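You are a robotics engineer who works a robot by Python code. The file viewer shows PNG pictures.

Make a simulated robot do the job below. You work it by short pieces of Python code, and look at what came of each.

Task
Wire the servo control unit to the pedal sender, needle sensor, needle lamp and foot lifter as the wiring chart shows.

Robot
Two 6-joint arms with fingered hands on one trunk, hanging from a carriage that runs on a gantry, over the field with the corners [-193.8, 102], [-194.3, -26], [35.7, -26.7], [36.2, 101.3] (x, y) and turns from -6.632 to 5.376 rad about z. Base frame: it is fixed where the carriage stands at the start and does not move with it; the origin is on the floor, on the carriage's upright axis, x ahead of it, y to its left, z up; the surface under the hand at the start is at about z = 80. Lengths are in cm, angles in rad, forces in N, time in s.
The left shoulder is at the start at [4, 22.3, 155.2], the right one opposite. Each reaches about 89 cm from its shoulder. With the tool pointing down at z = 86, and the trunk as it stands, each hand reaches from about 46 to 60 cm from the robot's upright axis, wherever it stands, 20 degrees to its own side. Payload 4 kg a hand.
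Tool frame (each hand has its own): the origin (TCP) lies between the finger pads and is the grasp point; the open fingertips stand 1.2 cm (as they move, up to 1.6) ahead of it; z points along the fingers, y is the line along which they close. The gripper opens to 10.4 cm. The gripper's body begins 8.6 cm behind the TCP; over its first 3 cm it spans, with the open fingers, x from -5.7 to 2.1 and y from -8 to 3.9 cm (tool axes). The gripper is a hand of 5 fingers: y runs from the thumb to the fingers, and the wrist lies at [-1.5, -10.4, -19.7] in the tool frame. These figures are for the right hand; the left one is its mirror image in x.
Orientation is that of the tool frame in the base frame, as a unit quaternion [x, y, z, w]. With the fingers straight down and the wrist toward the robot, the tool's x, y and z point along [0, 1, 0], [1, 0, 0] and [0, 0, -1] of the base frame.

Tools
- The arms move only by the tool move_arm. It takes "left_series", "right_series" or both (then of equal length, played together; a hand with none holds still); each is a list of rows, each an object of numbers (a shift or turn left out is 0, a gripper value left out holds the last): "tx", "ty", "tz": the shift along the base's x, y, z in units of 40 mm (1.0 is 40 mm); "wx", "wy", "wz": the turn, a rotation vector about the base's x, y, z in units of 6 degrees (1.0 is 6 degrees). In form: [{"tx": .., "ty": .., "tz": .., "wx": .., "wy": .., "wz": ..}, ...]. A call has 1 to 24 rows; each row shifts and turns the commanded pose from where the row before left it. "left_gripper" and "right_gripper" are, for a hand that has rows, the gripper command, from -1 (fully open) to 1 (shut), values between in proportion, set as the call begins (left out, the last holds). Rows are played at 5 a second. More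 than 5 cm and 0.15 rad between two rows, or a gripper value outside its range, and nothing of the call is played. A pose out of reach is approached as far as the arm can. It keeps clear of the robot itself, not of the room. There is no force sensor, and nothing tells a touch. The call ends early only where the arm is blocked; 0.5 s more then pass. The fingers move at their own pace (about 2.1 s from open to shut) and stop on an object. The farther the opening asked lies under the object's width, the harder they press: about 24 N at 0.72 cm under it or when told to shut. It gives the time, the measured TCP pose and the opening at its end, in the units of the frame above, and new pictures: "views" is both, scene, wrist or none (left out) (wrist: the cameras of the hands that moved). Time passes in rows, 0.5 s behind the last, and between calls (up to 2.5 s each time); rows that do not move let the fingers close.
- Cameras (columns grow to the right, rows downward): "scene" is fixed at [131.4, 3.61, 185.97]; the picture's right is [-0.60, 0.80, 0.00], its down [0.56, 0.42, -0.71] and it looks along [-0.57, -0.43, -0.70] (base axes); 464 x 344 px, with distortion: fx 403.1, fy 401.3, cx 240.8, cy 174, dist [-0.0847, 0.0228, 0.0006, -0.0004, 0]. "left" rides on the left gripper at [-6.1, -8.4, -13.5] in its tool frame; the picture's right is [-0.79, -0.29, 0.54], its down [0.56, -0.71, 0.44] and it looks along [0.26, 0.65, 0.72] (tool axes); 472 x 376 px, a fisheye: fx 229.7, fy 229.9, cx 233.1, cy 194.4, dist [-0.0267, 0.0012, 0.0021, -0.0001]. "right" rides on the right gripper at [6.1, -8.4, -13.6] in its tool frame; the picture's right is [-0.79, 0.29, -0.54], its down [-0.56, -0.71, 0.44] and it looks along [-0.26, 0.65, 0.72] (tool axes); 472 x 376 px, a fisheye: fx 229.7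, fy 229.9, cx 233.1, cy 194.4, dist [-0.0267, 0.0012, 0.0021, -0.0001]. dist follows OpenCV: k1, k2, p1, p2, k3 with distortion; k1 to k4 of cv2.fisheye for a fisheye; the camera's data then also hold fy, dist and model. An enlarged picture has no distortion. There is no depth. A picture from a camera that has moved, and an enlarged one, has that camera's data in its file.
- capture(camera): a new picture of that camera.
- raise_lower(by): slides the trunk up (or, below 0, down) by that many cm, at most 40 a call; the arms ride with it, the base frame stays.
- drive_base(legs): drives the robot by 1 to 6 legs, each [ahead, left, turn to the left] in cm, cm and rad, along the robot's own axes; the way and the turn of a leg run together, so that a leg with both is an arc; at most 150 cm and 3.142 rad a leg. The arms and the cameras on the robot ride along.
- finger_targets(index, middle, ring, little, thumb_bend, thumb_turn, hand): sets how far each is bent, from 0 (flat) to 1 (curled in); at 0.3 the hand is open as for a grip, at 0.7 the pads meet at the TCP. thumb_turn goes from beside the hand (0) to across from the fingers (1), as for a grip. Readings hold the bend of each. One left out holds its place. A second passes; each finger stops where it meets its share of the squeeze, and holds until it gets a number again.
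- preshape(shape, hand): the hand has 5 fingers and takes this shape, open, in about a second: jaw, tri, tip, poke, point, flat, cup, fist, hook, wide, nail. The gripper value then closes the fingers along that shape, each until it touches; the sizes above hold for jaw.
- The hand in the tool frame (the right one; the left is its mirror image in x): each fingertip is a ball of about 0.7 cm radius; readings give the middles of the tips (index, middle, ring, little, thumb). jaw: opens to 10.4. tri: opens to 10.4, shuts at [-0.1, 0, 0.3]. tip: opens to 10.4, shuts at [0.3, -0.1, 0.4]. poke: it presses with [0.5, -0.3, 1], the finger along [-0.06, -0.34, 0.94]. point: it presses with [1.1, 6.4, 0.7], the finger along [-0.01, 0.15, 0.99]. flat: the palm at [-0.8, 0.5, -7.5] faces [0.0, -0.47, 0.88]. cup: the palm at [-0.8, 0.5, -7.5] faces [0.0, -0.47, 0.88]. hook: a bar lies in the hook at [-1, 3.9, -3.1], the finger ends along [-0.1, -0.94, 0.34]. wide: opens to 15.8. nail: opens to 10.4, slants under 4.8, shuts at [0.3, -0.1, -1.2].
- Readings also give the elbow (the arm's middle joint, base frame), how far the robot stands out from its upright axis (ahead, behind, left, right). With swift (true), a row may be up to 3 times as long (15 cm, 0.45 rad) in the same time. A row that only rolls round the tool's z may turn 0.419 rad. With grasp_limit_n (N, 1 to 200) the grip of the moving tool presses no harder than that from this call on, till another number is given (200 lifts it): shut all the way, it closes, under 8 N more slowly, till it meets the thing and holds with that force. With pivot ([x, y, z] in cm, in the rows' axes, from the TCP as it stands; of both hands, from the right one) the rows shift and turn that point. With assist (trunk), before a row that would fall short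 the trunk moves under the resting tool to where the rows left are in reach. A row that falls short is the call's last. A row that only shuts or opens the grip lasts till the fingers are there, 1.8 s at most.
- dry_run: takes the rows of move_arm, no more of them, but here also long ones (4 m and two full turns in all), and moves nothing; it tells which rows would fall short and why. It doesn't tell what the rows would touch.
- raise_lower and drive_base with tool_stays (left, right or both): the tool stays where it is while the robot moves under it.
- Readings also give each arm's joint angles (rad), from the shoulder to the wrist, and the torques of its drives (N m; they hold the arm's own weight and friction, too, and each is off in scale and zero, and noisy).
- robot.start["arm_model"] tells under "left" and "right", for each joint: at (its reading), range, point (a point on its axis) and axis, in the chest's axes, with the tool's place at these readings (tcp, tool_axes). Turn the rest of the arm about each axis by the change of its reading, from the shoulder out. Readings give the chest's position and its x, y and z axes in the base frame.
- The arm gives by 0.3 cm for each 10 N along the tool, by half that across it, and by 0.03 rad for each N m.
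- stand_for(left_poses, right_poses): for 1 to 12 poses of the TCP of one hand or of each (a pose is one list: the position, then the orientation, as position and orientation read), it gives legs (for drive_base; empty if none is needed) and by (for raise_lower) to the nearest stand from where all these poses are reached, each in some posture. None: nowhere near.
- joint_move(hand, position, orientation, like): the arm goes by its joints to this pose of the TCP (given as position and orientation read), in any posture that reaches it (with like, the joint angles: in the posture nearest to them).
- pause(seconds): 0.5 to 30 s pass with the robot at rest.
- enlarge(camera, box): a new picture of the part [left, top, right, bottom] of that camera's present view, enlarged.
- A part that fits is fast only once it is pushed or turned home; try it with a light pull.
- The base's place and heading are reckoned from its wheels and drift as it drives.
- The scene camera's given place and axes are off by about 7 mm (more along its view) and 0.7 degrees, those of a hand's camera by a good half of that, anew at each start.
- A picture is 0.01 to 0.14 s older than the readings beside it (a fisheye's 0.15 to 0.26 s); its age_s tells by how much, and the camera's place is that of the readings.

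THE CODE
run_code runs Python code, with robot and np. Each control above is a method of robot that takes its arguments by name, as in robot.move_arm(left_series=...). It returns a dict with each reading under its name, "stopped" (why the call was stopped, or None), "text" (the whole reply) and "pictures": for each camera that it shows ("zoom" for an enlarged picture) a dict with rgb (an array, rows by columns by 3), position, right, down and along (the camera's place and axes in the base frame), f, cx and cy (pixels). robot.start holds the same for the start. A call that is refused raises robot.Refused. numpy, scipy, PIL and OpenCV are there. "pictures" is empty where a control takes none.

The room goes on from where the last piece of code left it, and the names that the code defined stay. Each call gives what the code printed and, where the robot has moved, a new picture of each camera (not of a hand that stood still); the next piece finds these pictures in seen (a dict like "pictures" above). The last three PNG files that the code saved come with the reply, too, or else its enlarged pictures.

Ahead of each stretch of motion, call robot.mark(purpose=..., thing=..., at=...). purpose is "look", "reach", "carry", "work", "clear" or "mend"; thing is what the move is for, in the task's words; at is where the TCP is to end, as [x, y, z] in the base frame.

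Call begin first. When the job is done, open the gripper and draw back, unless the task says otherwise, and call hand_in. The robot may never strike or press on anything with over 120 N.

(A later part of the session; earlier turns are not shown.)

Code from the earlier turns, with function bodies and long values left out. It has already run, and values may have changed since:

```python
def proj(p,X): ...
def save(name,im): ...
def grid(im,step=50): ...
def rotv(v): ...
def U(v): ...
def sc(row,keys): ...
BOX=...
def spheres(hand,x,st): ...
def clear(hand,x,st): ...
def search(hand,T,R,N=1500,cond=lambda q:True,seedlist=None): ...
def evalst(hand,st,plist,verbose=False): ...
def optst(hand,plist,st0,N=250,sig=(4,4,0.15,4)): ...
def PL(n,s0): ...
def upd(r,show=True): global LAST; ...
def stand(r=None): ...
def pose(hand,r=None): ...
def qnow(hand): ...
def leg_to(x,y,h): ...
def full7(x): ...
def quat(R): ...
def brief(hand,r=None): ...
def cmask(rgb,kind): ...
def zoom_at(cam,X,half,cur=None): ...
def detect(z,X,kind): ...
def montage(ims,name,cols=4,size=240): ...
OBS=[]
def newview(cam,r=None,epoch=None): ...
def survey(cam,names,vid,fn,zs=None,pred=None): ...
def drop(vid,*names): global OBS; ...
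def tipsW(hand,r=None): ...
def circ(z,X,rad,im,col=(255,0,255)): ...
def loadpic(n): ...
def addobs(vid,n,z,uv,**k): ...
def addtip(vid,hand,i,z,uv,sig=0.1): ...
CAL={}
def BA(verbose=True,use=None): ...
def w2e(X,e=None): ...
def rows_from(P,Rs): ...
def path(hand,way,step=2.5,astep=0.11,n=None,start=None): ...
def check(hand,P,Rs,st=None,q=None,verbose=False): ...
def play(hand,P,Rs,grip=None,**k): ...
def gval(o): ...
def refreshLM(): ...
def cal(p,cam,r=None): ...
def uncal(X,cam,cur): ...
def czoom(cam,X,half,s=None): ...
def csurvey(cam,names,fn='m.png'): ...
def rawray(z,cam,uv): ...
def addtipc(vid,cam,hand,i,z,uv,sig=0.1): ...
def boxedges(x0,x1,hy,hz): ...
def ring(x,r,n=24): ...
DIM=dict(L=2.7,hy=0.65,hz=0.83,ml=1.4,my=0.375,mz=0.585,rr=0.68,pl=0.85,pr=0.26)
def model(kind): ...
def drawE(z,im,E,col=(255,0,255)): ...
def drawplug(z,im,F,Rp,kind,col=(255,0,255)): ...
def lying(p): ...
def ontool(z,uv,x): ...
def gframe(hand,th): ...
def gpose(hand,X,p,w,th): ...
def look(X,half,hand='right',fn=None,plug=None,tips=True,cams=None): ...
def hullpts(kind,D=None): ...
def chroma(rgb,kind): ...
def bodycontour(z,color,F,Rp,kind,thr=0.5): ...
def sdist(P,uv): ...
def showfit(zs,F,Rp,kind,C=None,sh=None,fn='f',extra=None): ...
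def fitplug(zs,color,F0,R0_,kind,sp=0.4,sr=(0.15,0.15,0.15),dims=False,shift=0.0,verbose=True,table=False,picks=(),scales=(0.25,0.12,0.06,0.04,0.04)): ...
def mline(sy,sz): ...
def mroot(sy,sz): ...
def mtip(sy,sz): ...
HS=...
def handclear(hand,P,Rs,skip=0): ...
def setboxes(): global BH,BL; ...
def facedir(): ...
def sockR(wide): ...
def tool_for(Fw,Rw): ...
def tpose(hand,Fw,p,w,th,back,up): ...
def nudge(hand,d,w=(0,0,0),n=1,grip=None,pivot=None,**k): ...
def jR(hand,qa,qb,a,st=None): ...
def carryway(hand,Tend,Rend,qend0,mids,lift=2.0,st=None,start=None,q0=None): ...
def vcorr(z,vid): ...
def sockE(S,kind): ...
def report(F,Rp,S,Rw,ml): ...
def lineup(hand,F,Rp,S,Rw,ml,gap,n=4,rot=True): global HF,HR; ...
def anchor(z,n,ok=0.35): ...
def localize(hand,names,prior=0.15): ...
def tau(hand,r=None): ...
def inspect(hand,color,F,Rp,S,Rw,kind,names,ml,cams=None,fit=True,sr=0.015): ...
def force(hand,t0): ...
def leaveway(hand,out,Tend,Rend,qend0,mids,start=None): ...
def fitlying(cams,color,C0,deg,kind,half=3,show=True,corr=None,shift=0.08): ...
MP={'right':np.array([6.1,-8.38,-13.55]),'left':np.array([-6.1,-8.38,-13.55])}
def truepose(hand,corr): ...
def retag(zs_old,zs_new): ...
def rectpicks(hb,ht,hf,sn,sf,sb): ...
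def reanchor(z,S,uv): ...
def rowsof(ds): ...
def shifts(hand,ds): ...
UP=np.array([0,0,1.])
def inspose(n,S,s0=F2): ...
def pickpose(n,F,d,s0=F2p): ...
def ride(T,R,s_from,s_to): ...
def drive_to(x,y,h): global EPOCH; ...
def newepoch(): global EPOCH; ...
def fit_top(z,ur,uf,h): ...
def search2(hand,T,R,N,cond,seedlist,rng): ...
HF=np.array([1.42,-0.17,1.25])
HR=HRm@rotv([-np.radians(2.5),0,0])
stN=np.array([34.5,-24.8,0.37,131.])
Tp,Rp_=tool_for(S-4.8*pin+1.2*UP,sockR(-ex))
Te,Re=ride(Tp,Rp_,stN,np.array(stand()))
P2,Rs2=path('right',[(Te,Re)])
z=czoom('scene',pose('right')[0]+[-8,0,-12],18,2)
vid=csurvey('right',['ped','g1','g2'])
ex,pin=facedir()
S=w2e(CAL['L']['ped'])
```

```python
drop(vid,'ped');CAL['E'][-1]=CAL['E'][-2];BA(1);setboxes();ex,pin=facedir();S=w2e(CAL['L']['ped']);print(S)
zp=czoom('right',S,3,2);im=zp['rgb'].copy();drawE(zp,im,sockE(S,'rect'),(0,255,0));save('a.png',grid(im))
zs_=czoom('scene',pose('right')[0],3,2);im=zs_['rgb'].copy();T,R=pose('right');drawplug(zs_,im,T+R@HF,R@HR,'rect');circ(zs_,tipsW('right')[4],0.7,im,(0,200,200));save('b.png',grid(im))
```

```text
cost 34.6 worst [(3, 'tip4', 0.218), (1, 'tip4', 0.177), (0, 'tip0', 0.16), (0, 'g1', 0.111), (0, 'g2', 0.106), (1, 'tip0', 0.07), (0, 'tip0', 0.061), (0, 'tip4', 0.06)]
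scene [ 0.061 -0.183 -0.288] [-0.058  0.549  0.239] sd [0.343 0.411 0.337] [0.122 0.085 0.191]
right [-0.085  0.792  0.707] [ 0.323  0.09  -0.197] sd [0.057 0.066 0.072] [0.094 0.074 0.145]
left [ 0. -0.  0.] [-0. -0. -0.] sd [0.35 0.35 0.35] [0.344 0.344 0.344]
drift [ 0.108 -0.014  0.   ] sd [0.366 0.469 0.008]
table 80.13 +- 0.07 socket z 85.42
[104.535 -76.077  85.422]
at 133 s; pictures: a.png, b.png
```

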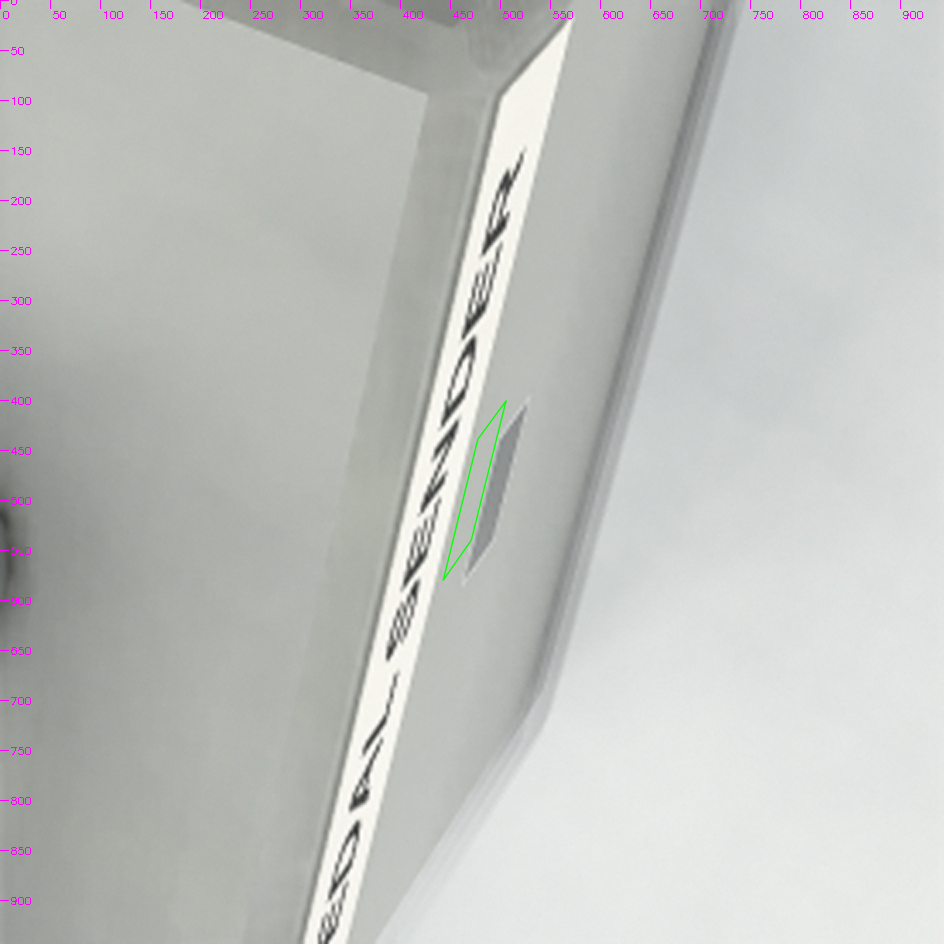

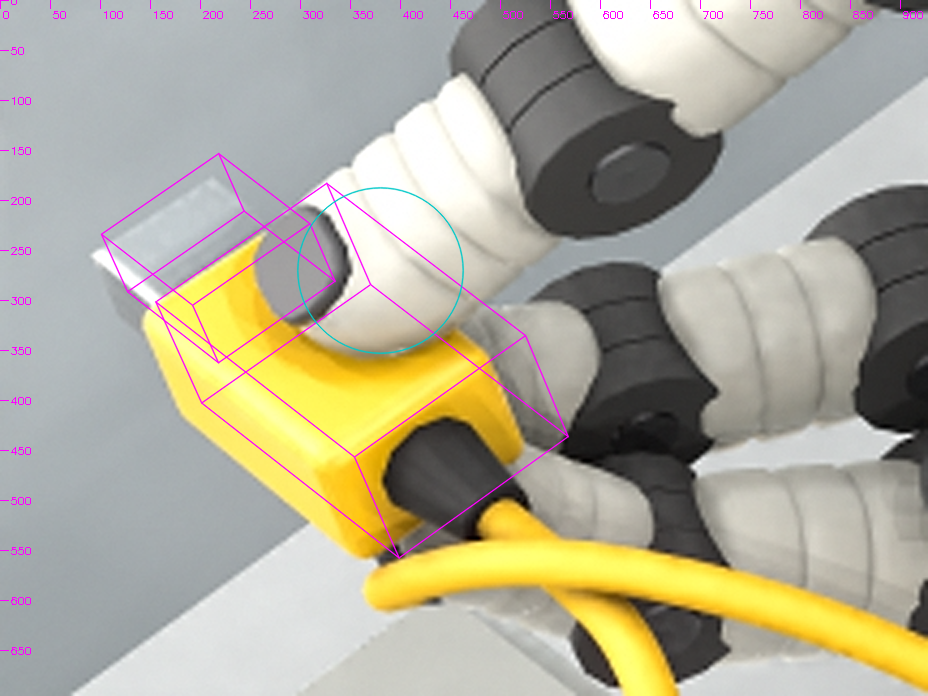

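```python
o,d=rawray(zp,'right',(497,490));OBS.append(dict(v=vid,n='ped',o=o,d=d));BA(1);setboxes();ex,pin=facedir();S=w2e(CAL['L']['ped']);print(S)
T,R=pose('right');dz=(S[2]+0.7)-(T+R@HF)[2];print(dz,T+R@HF)
r=upd(robot.raise_lower(by=float(dz)));upd(robot.pause(seconds=0.5));brief('right')
T,R=pose('right');F=T+R@HF;Rp=R@HR;report(F,Rp,S,sockR(-ex),1.3)
z=czoom('scene',F+[-6,5,-2],16,2); save('a.png',z['rgb'])
zs=[czoom('scene',F+0.6*pin,3.6,2),czoom('right',F+1.3*pin,4.2,2)]
showfit(zs,F,Rp,'rect',extra=sockE(S,'rect'),fn='g')
```

```text
cost 37.7 worst [(3, 'tip4', 0.214), (1, 'tip4', 0.18), (0, 'tip0', 0.156), (0, 'g2', 0.106), (0, 'g1', 0.105), (0, 'tip4', 0.089), (1, 'tip0', 0.084), (4, 'g1', 0.067)]
scene [-0.023 -0.222 -0.585] [-0.101  0.591  0.223] sd [0.344 0.411 0.321] [0.121 0.083 0.191]
right [-0.094  0.786  0.727] [ 0.301  0.089 -0.188] sd [0.056 0.067 0.071] [0.094 0.073 0.145]
left [0. 0. 0.] [-0. -0. -0.] sd [0.35 0.35 0.35] [0.344 0.344 0.344]
drift [ 0.199  0.136 -0.003] sd [0.292 0.299 0.005]
table 80.12 +- 0.07 socket z 85.43
[104.503 -75.885  85.428]
-21.595710350320232 [104.625 -71.461 107.723]
t 139.7 pos [103.99, -69.55, 86.06] open 0.54 q [-0.026  0.609  1.332 -0.12  -0.721 -2.131] chest [34.5, -24.83, 130.51] stopped None
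 tips [[0.52, 0.97, 0.44], [-0.95, 0.92, 0.46], [-2.71, -0.38, -6.53], [-4.29, -0.74, -7.01], [0.01, -1.32, 0.25]] bend [0.68, 0.68, 1.0, 1.0, 0.65, 1.0] tau [9.71, 7.24, 1.04, 4.98, -1.23, 0.53, -0.1]
tip-socket (ex,in,up) [ 0.13 -3.26  0.77] front [ 0.14 -4.56  0.77] turn needed deg (ex,in,up) [-0.1 -0.2  0.4]
at 140 s; pictures: scene, right, left, a.png, g0.png, g1.png
```

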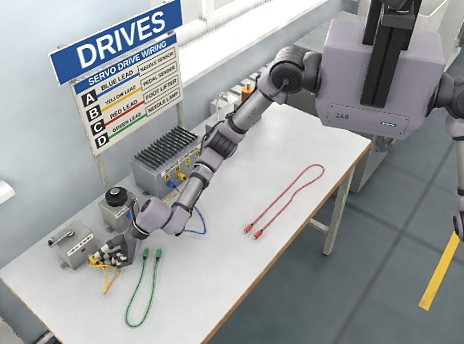

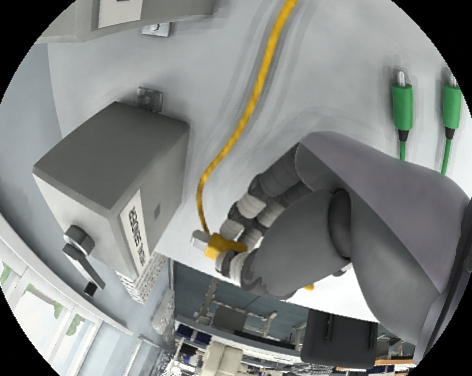

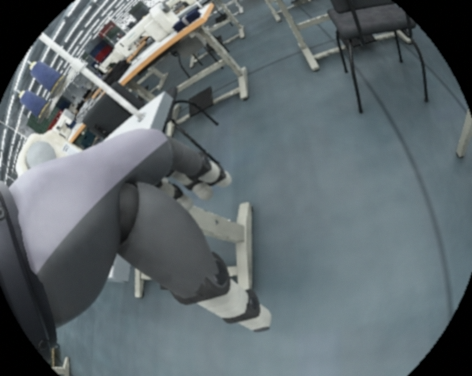

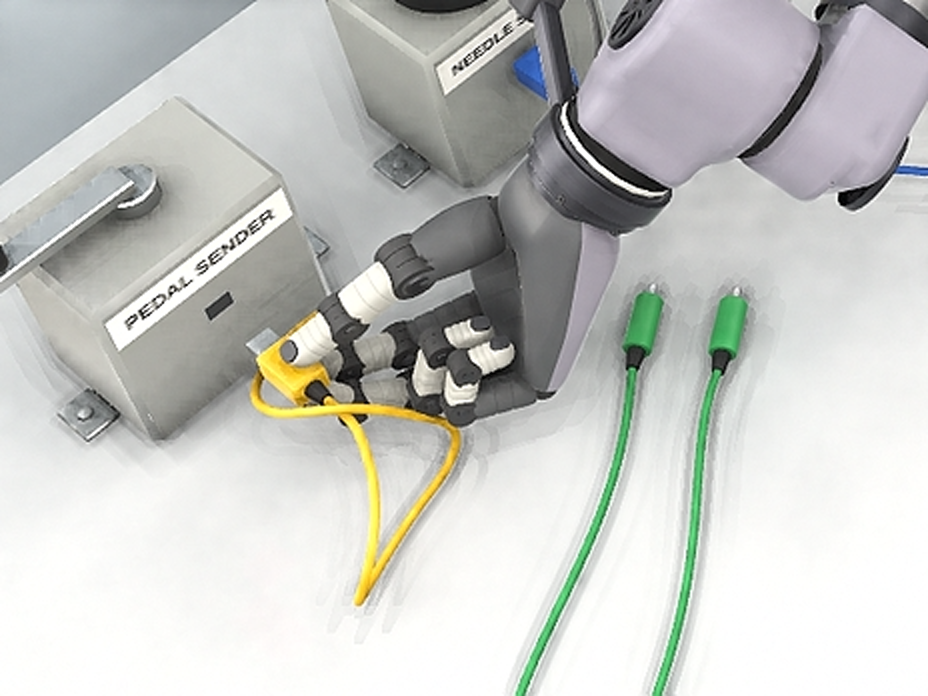

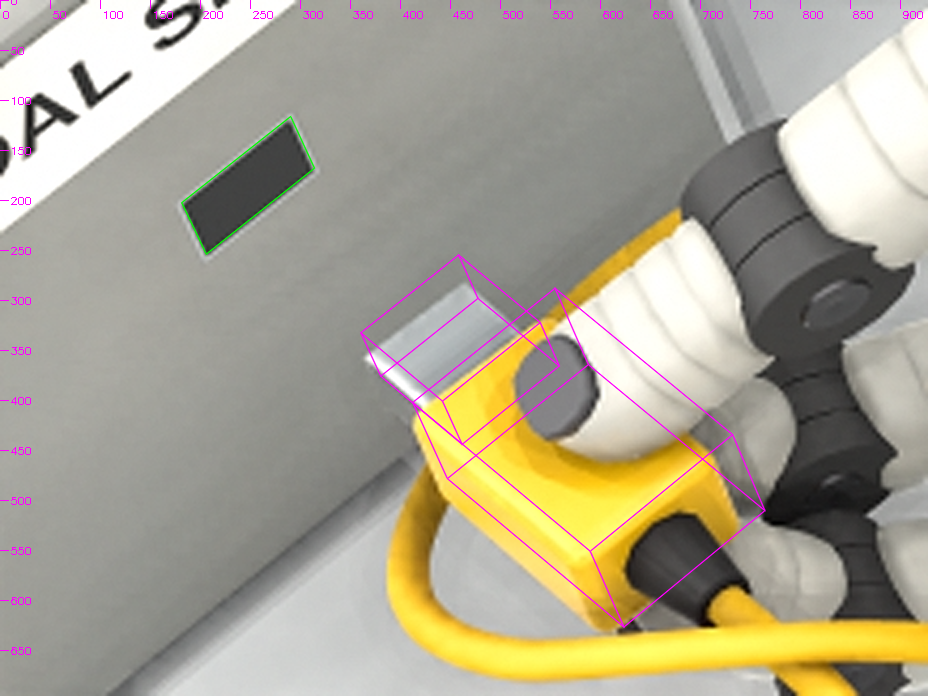

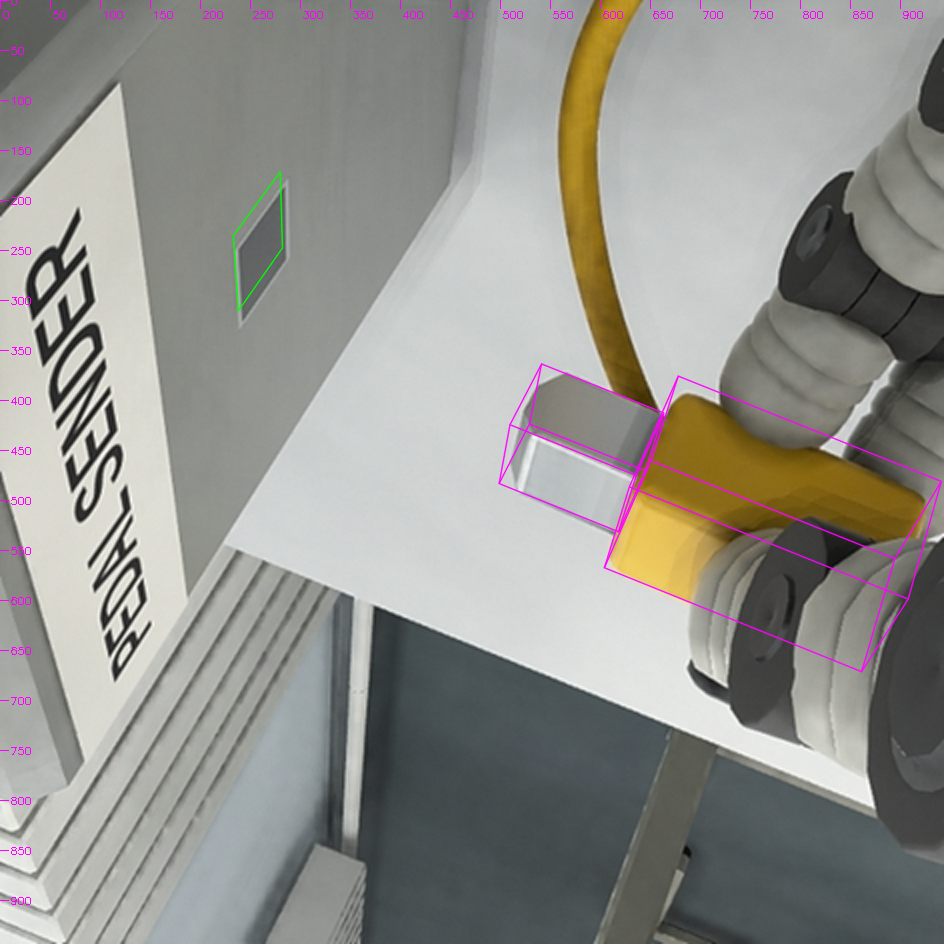

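```python
vid=csurvey('right',['g1','g2'])
o,d=rawray(zs[1],'right',(263,253));OBS.append(dict(v=vid,n='ped',o=o,d=d));BA(1);setboxes();ex,pin=facedir();S=w2e(CAL['L']['ped']);print(S)
zs=[czoom('scene',F-0.3*pin,2.4,2),vcorr(czoom('right',F-0.0*pin,2.4,2),vid)]
save('a.png',grid(zs[0]['rgb']));save('b.png',grid(zs[1]['rgb']))
```

```text
cost 40.7 worst [(3, 'tip4', 0.216), (1, 'tip4', 0.19), (0, 'tip0', 0.157), (0, 'g2', 0.108), (0, 'g1', 0.104), (0, 'tip4', 0.099), (1, 'tip0', 0.087), (4, 'g1', 0.072)]
scene [ 0.031 -0.243 -0.592] [-0.113  0.599  0.189] sd [0.333 0.402 0.314] [0.121 0.083 0.184]
right [-0.082  0.786  0.715] [ 0.322  0.09  -0.139] sd [0.053 0.064 0.07 ] [0.091 0.073 0.128]
left [-0.  0.  0.] [ 0. -0.  0.] sd [0.35 0.35 0.35] [0.344 0.344 0.344]
drift [ 0.192  0.263 -0.006] sd [0.272 0.275 0.004]
table 80.11 +- 0.07 socket z 85.42
[104.629 -75.871  85.421]
at 140 s; pictures: m.png, a.png, b.png
```

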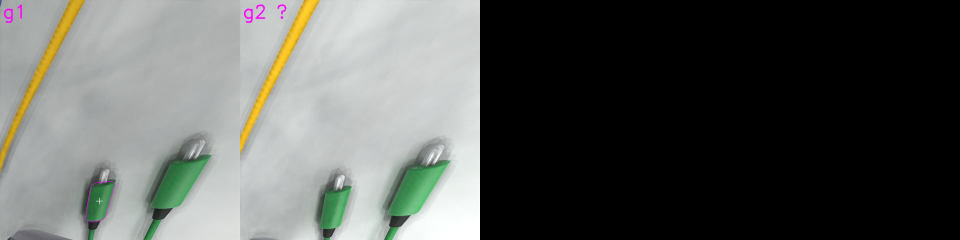

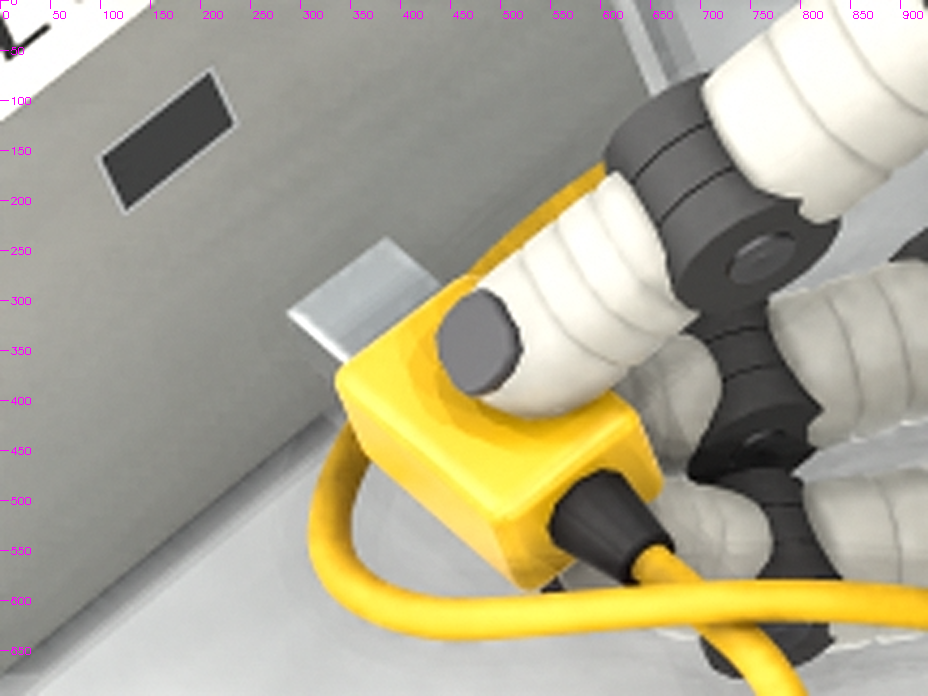

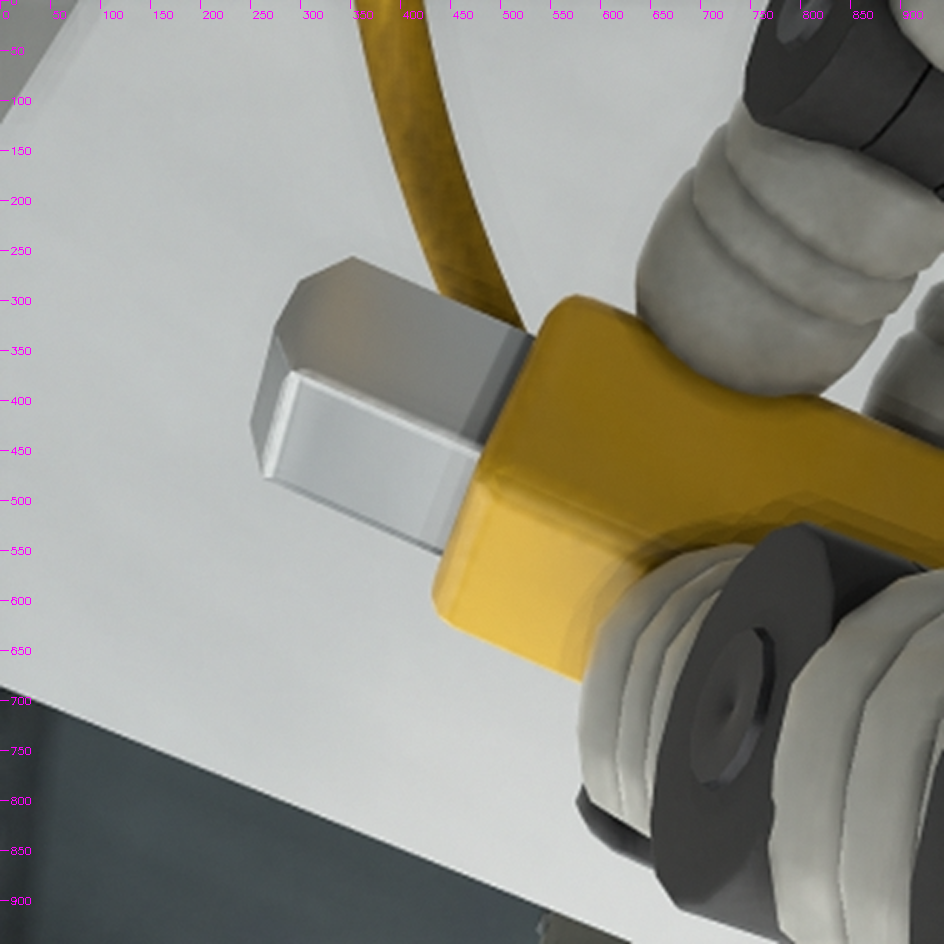

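```python
pk=rectpicks([(357,258),(530,335)],[(300,368),(480,447)],[(268,479),(440,555)],[(292,315),(345,359)],[(389,239),(440,283)],[])
Rw=sockR(-ex)
F,Rp,C,sh,D=fitplug(zs,'yellow',F,Rp,'rect',picks=pk,shift=0.01,sr=(0.08,0.06,0.06));report(F,Rp,S,Rw,1.3)
showfit(zs,F,Rp,'rect',C,sh,extra=sockE(S,'rect'))
T,R=pose('right');print(R.T@(F-T),R.T@Rp)
```

```text
fit F [104.908 -71.317  86.082] axis [-0.013 -0.999 -0.038] wide [-0.998  0.015 -0.06 ] drot [ 3.3 -0.5 -2.1] sd [0.01 0.01 0.01] [0.7 0.3 0.4] shift [ 0.  0. -0. -0.] inl [0.22, 0.37] 
tip-socket (ex,in,up) [ 0.27 -3.25  0.61] front [ 0.29 -4.55  0.66] turn needed deg (ex,in,up) [-2.2 -3.5  1. ]
[ 1.307 -0.064  1.501] [[ 0.933  0.078  0.351]
 [ 0.041 -0.993  0.111]
 [ 0.357 -0.089 -0.93 ]]
at 140 s; pictures: f0.png, f1.png
```

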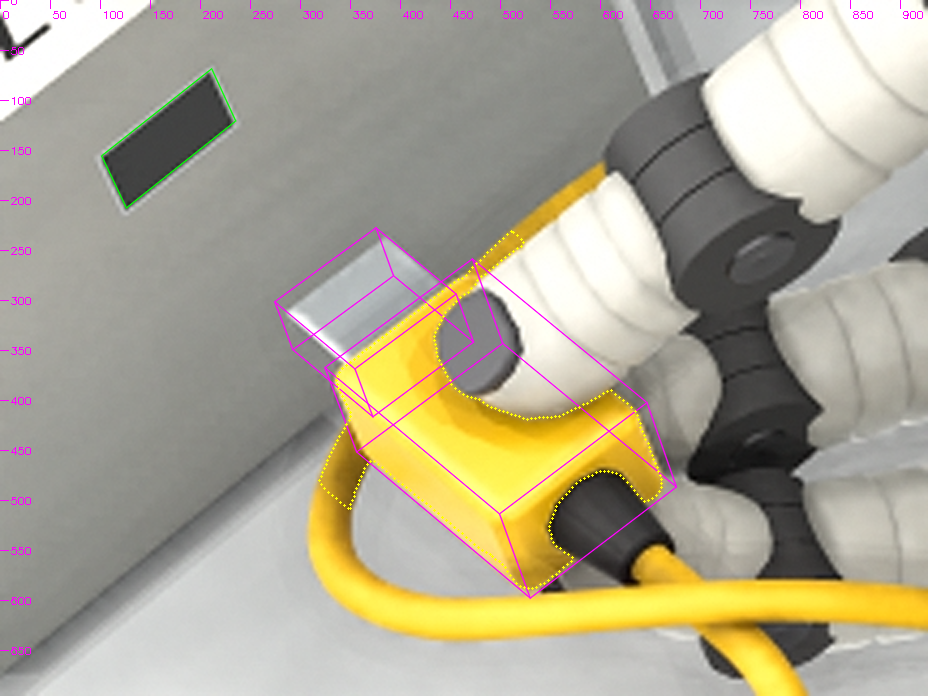

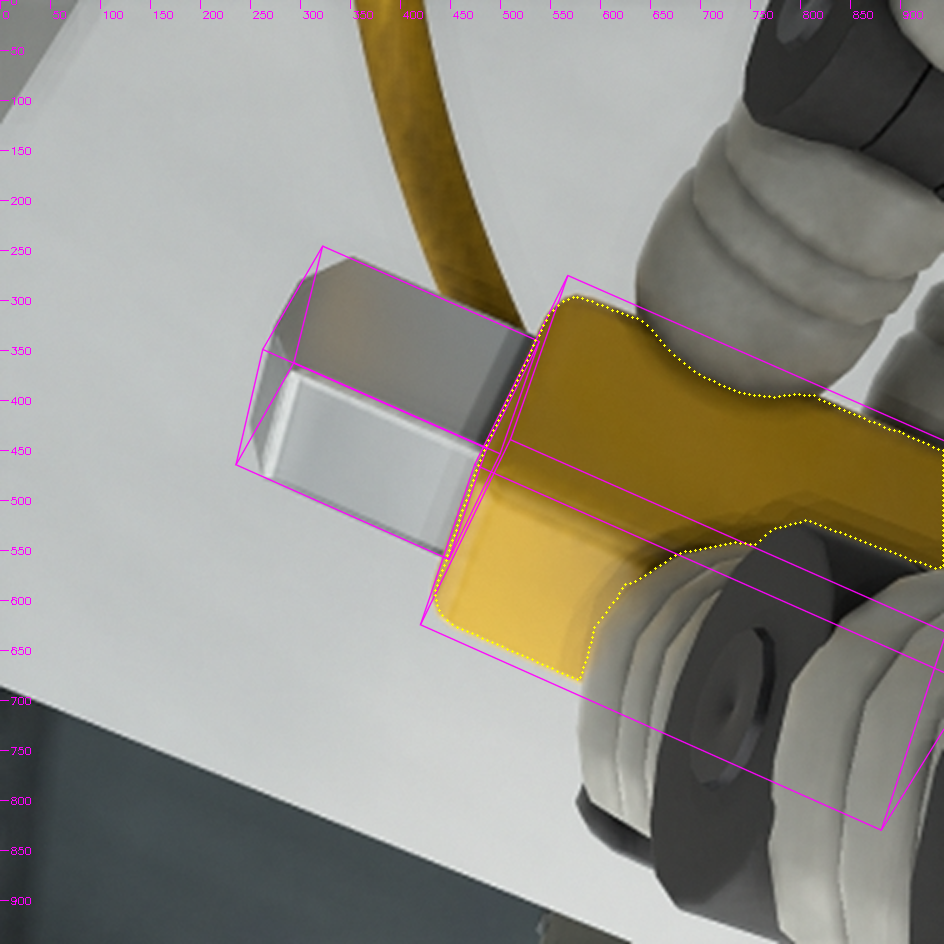

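```python
def fedge(x=1.12): return ([x,DIM['my'],-DIM['mz']],[x,DIM['my'],DIM['mz']])
pk2=pk+[(0,p,*fedge()) for p in[(293,311),(384,239)]]+[(1,p,*fedge()) for p in[(291,375),(266,470)]]
F,Rp,C,sh,D=fitplug(zs,'yellow',F,Rp,'rect',picks=pk2,shift=0.01,sr=(0.08,0.06,0.06));report(F,Rp,S,Rw,1.3)
for j in(0,1):
    print(proj(zs[j],np.array([F+Rp@np.array(a) for a in fedge()])))
z=czoom('scene',F+0.7*pin,1.2,2);im=z['rgb'].copy();drawplug(z,im,F,Rp,'rect');save('a.png',grid(im));save('b.png',z['rgb'])
```

```text
fit F [104.905 -71.308  86.076] axis [-0.01  -0.999 -0.041] wide [-0.998  0.013 -0.055] drot [-0.3  0.1 -0.2] sd [0.01 0.01 0.01] [0.6 0.3 0.3] shift [ 0.01  0.   -0.01  0.  ] inl [0.29, 0.39] 
tip-socket (ex,in,up) [ 0.27 -3.26  0.6 ] front [ 0.29 -4.56  0.65] turn needed deg (ex,in,up) [-2.3 -3.2  0.8]
[[286.085 311.878]
 [387.016 237.28 ]]
[[267.362 476.565]
 [294.864 362.508]]
at 140 s; pictures: a.png, b.png
```

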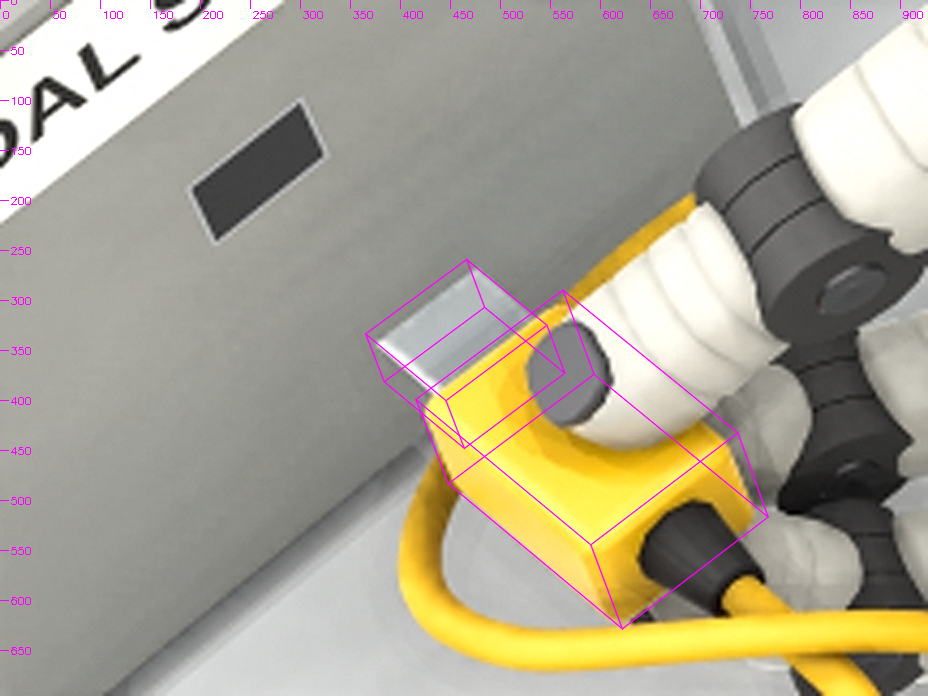

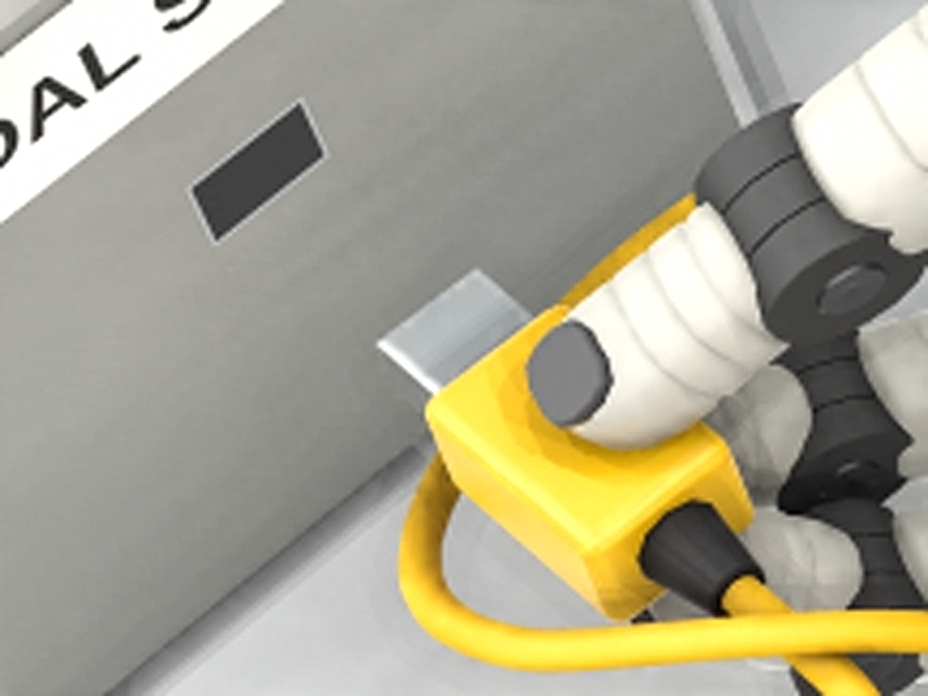

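```python
B=np.c_[ex,pin,UP]
Rt=rotv(B@np.radians([-1.2,-2.3,0.8]))@Rp
F,Rp=lineup('right',F,Rp,S,Rt,1.3,0.4)
upd(robot.pause(seconds=0.5));brief('right')
T,R=pose('right');F=T+R@HF;Rp=R@HR;report(F,Rp,S,Rw,1.3)
zs=[czoom('scene',F+0.3*pin,2.4,2),czoom('right',F+0.6*pin,2.4,2)]
save('a.png',grid(zs[0]['rgb']));save('b.png',grid(zs[1]['rgb']))
```

```text
t 142.2 pos [103.54, -72.52, 85.44] open 0.54 q [-0.042  0.658  1.297 -0.042 -0.7   -2.183] chest [34.5, -24.83, 130.51] stopped None
 tips [[0.52, 0.97, 0.44], [-0.95, 0.92, 0.46], [-2.71, -0.38, -6.53], [-4.29, -0.74, -7.01], [0.01, -1.32, 0.25]] bend [0.68, 0.68, 1.0, 1.0, 0.65, 1.0] tau [9.44, 8.02, 0.8, 4.56, -1.22, 0.55, -0.09]
tip-socket (ex,in,up) [-0.16 -0.3  -0.01] front [-0.15 -1.6   0.03] turn needed deg (ex,in,up) [-1.4 -1.   0.3]
at 142 s; pictures: scene, right, a.png, b.png
```

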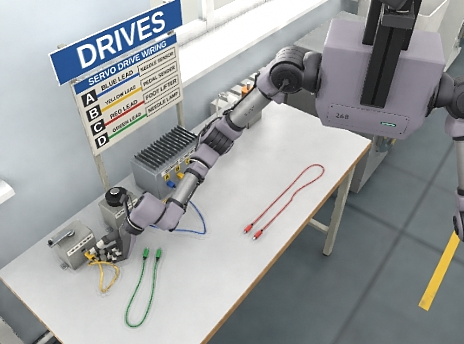

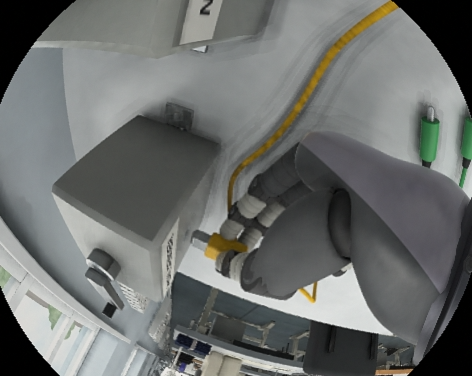

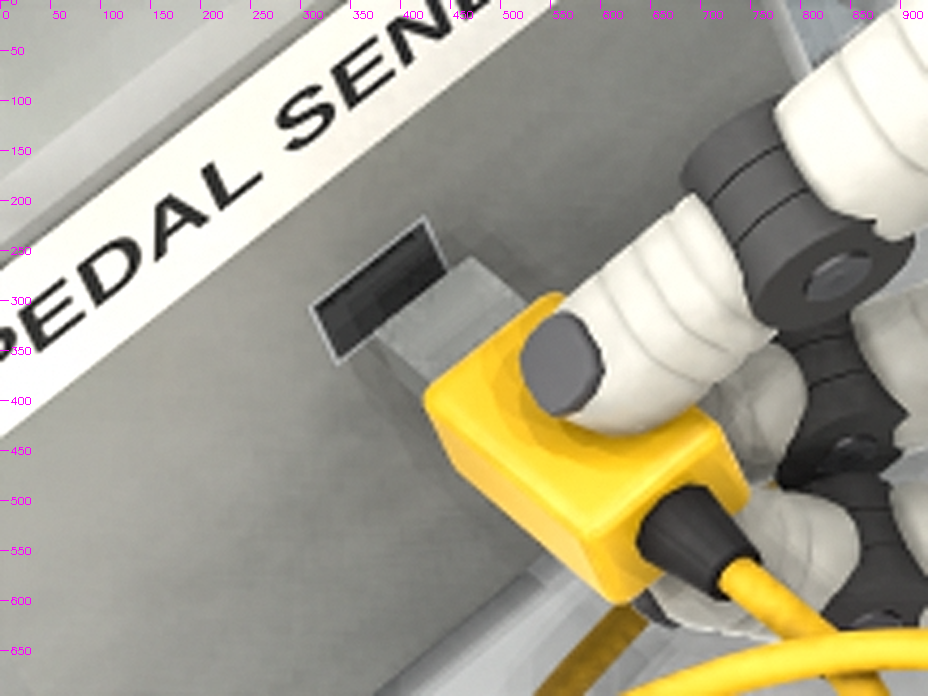

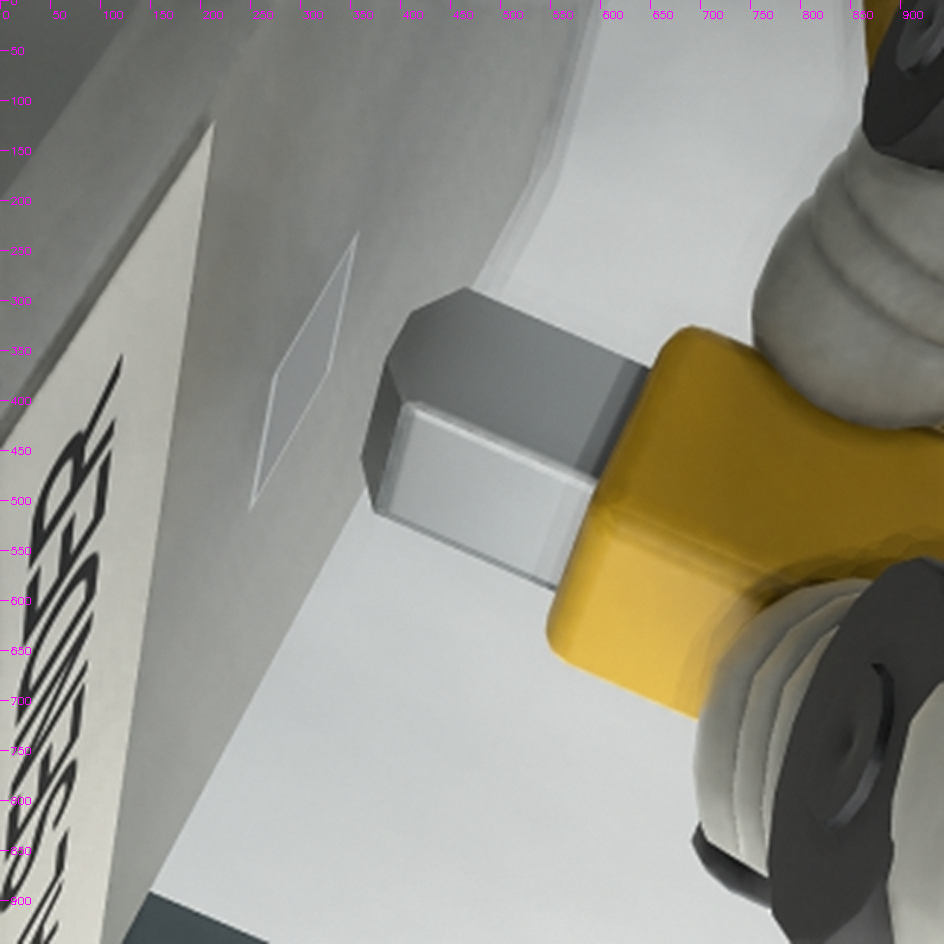

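```python
zs=[reanchor(zs[0],S,(381,289)),reanchor(zs[1],S,(303,372))]
pk=rectpicks([(467,288),(648,368)],[(412,401),(595,481)],[(378,513),(555,591)],[(377,336),(427,380)],[(473,258),(528,303)],[])+[(0,p,*fedge()) for p in[(378,330),(468,259)]]+[(1,p,*fedge()) for p in[(405,406),(378,505)]]
F,Rp,C,sh,D=fitplug(zs,'yellow',F,Rp,'rect',picks=pk,shift=0.005,sr=(0.02,0.02,0.02));report(F,Rp,S,Rw,1.3)
showfit(zs,F,Rp,'rect',C,sh,extra=sockE(S,'rect'))
```

```text
fit F [104.531 -74.091  85.383] axis [-0.022 -1.    -0.   ] wide [-1.     0.022 -0.009] drot [-0.4 -1.1  1.4] sd [0.01 0.01 0.01] [0.5 0.3 0.4] shift [-0.  0.  0. -0.] inl [0.23, 0.42] 
tip-socket (ex,in,up) [-0.12 -0.48 -0.04] front [-0.09 -1.78 -0.04] turn needed deg (ex,in,up) [-0.  -0.5  1.4]
at 142 s; pictures: f0.png, f1.png
```

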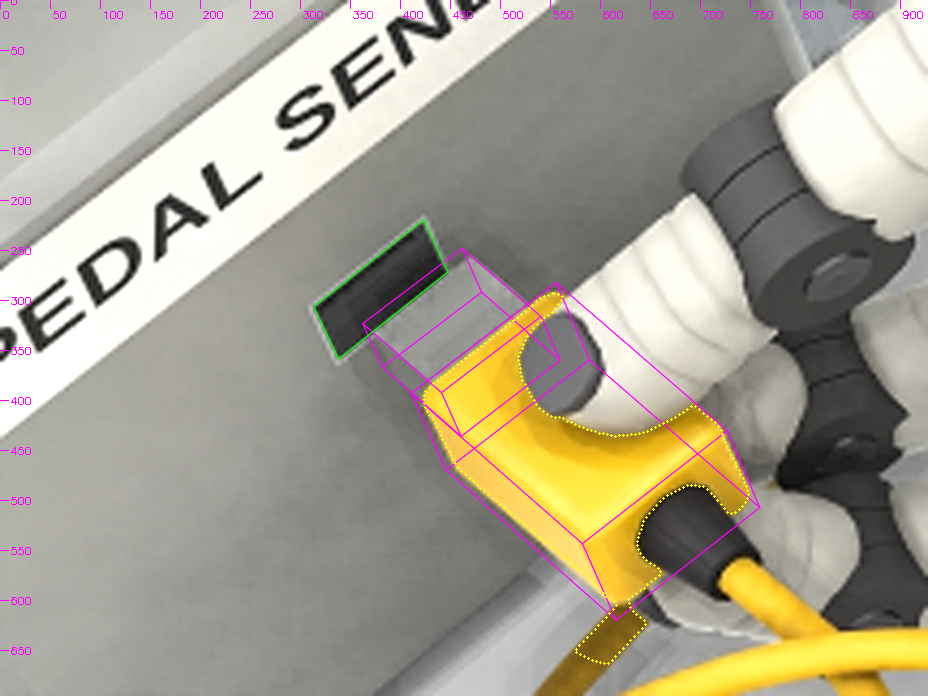

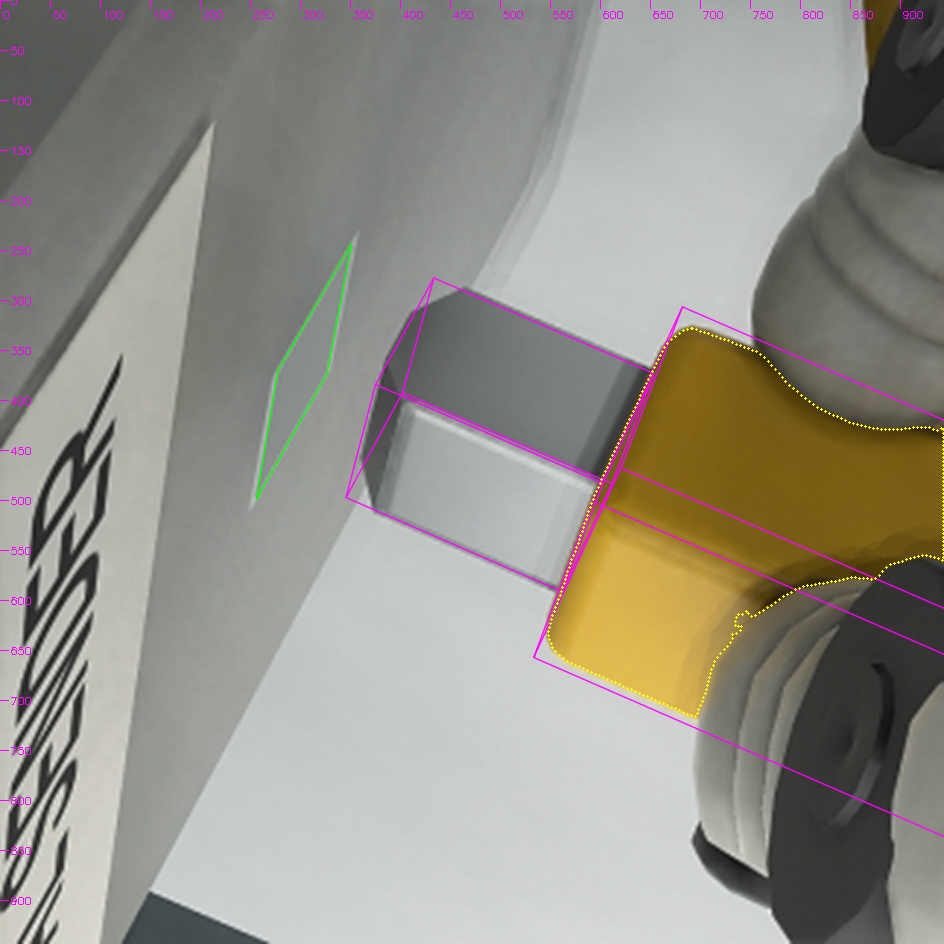

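```python
t0=tau('right')
robot.mark(purpose='work',thing='press the yellow plug into the pedal sender',at=[float(v) for v in pose('right')[0]+1.8*pin])
shifts('right',[0.12*ex+0.06*UP+0.15*pin,0.2*pin,0.25*pin,0.3*pin+0.02*UP,0.3*pin+0.02*UP,0*pin,0*pin]);brief('right');force('right',t0)
def peek(S,hand='right',h=2.6,back=1.0):
    zs=[czoom('scene',S-back*pin,h,2),czoom(hand,S-back*pin,h,2)]
    for z,n in zip(zs,'ab'):
        if z is not None:save(n+'.png',grid(z['rgb']))
    return zs
zs=peek(S)
```

```text
t 143.6 pos [103.56, -73.3, 85.43] open 0.54 q [-0.047  0.679  1.283 -0.014 -0.681 -2.189] chest [34.62, -24.78, 130.66] stopped None
 tips [[0.52, 0.97, 0.44], [-0.95, 0.92, 0.46], [-2.71, -0.38, -6.53], [-4.29, -0.74, -7.01], [0.01, -1.32, 0.25]] bend [0.68, 0.68, 1.0, 1.0, 0.65, 1.0] tau [9.09, 10.05, 0.94, 4.01, -1.46, -0.05, -0.03]
force by the hand (ex,in,up) N [-2.8  2.7  3. ]
at 144 s; pictures: scene, right, a.png, b.png
```

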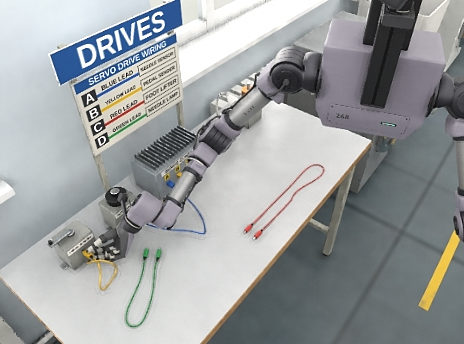

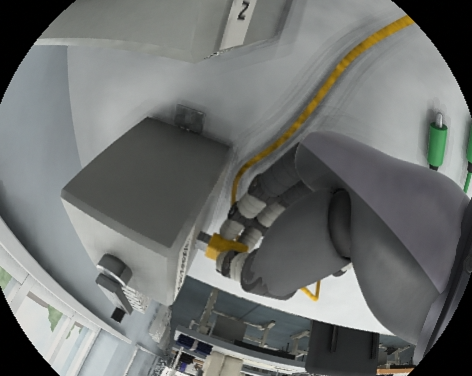

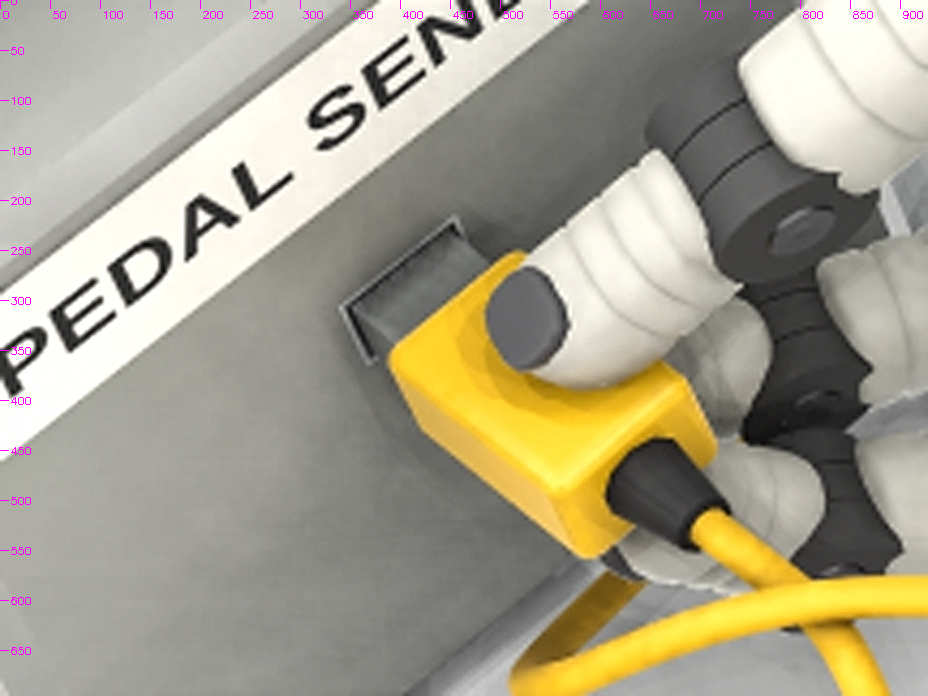

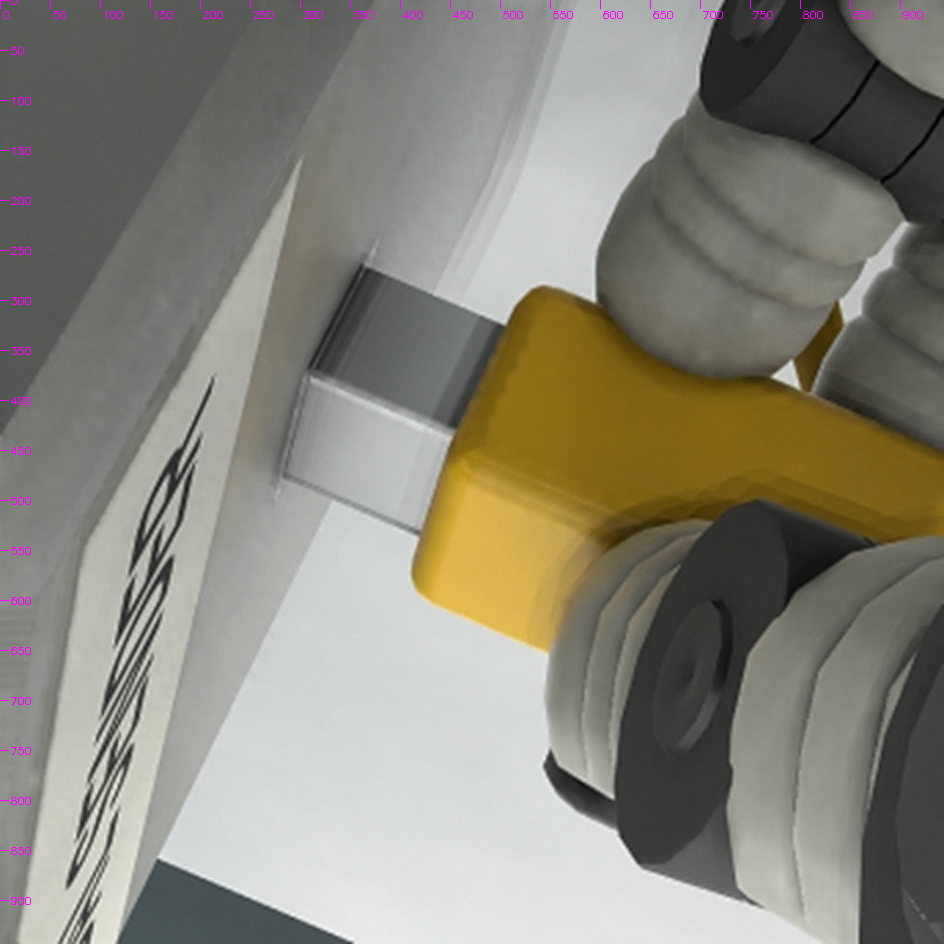

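```python
shifts('right',[0.3*pin+0.02*ex]*3+[0*pin]*2);brief('right');force('right',t0);zs=peek(S)
```

```text
t 144.9 pos [103.71, -73.94, 85.38] open 0.54 q [-0.049  0.691  1.264 -0.003 -0.656 -2.197] chest [34.53, -24.6, 130.67] stopped None
 tips [[0.52, 0.97, 0.44], [-0.95, 0.92, 0.46], [-2.71, -0.38, -6.53], [-4.29, -0.74, -7.01], [-0.12, -1.31, 0.2]] bend [0.68, 0.68, 1.0, 1.0, 0.65, 1.0] tau [8.74, 12.01, 0.95, 1.39, -1.72, -1.4, 0.21]
force by the hand (ex,in,up) N [0.9 9.6 0.5]
at 145 s; pictures: scene, right, a.png, b.png
```

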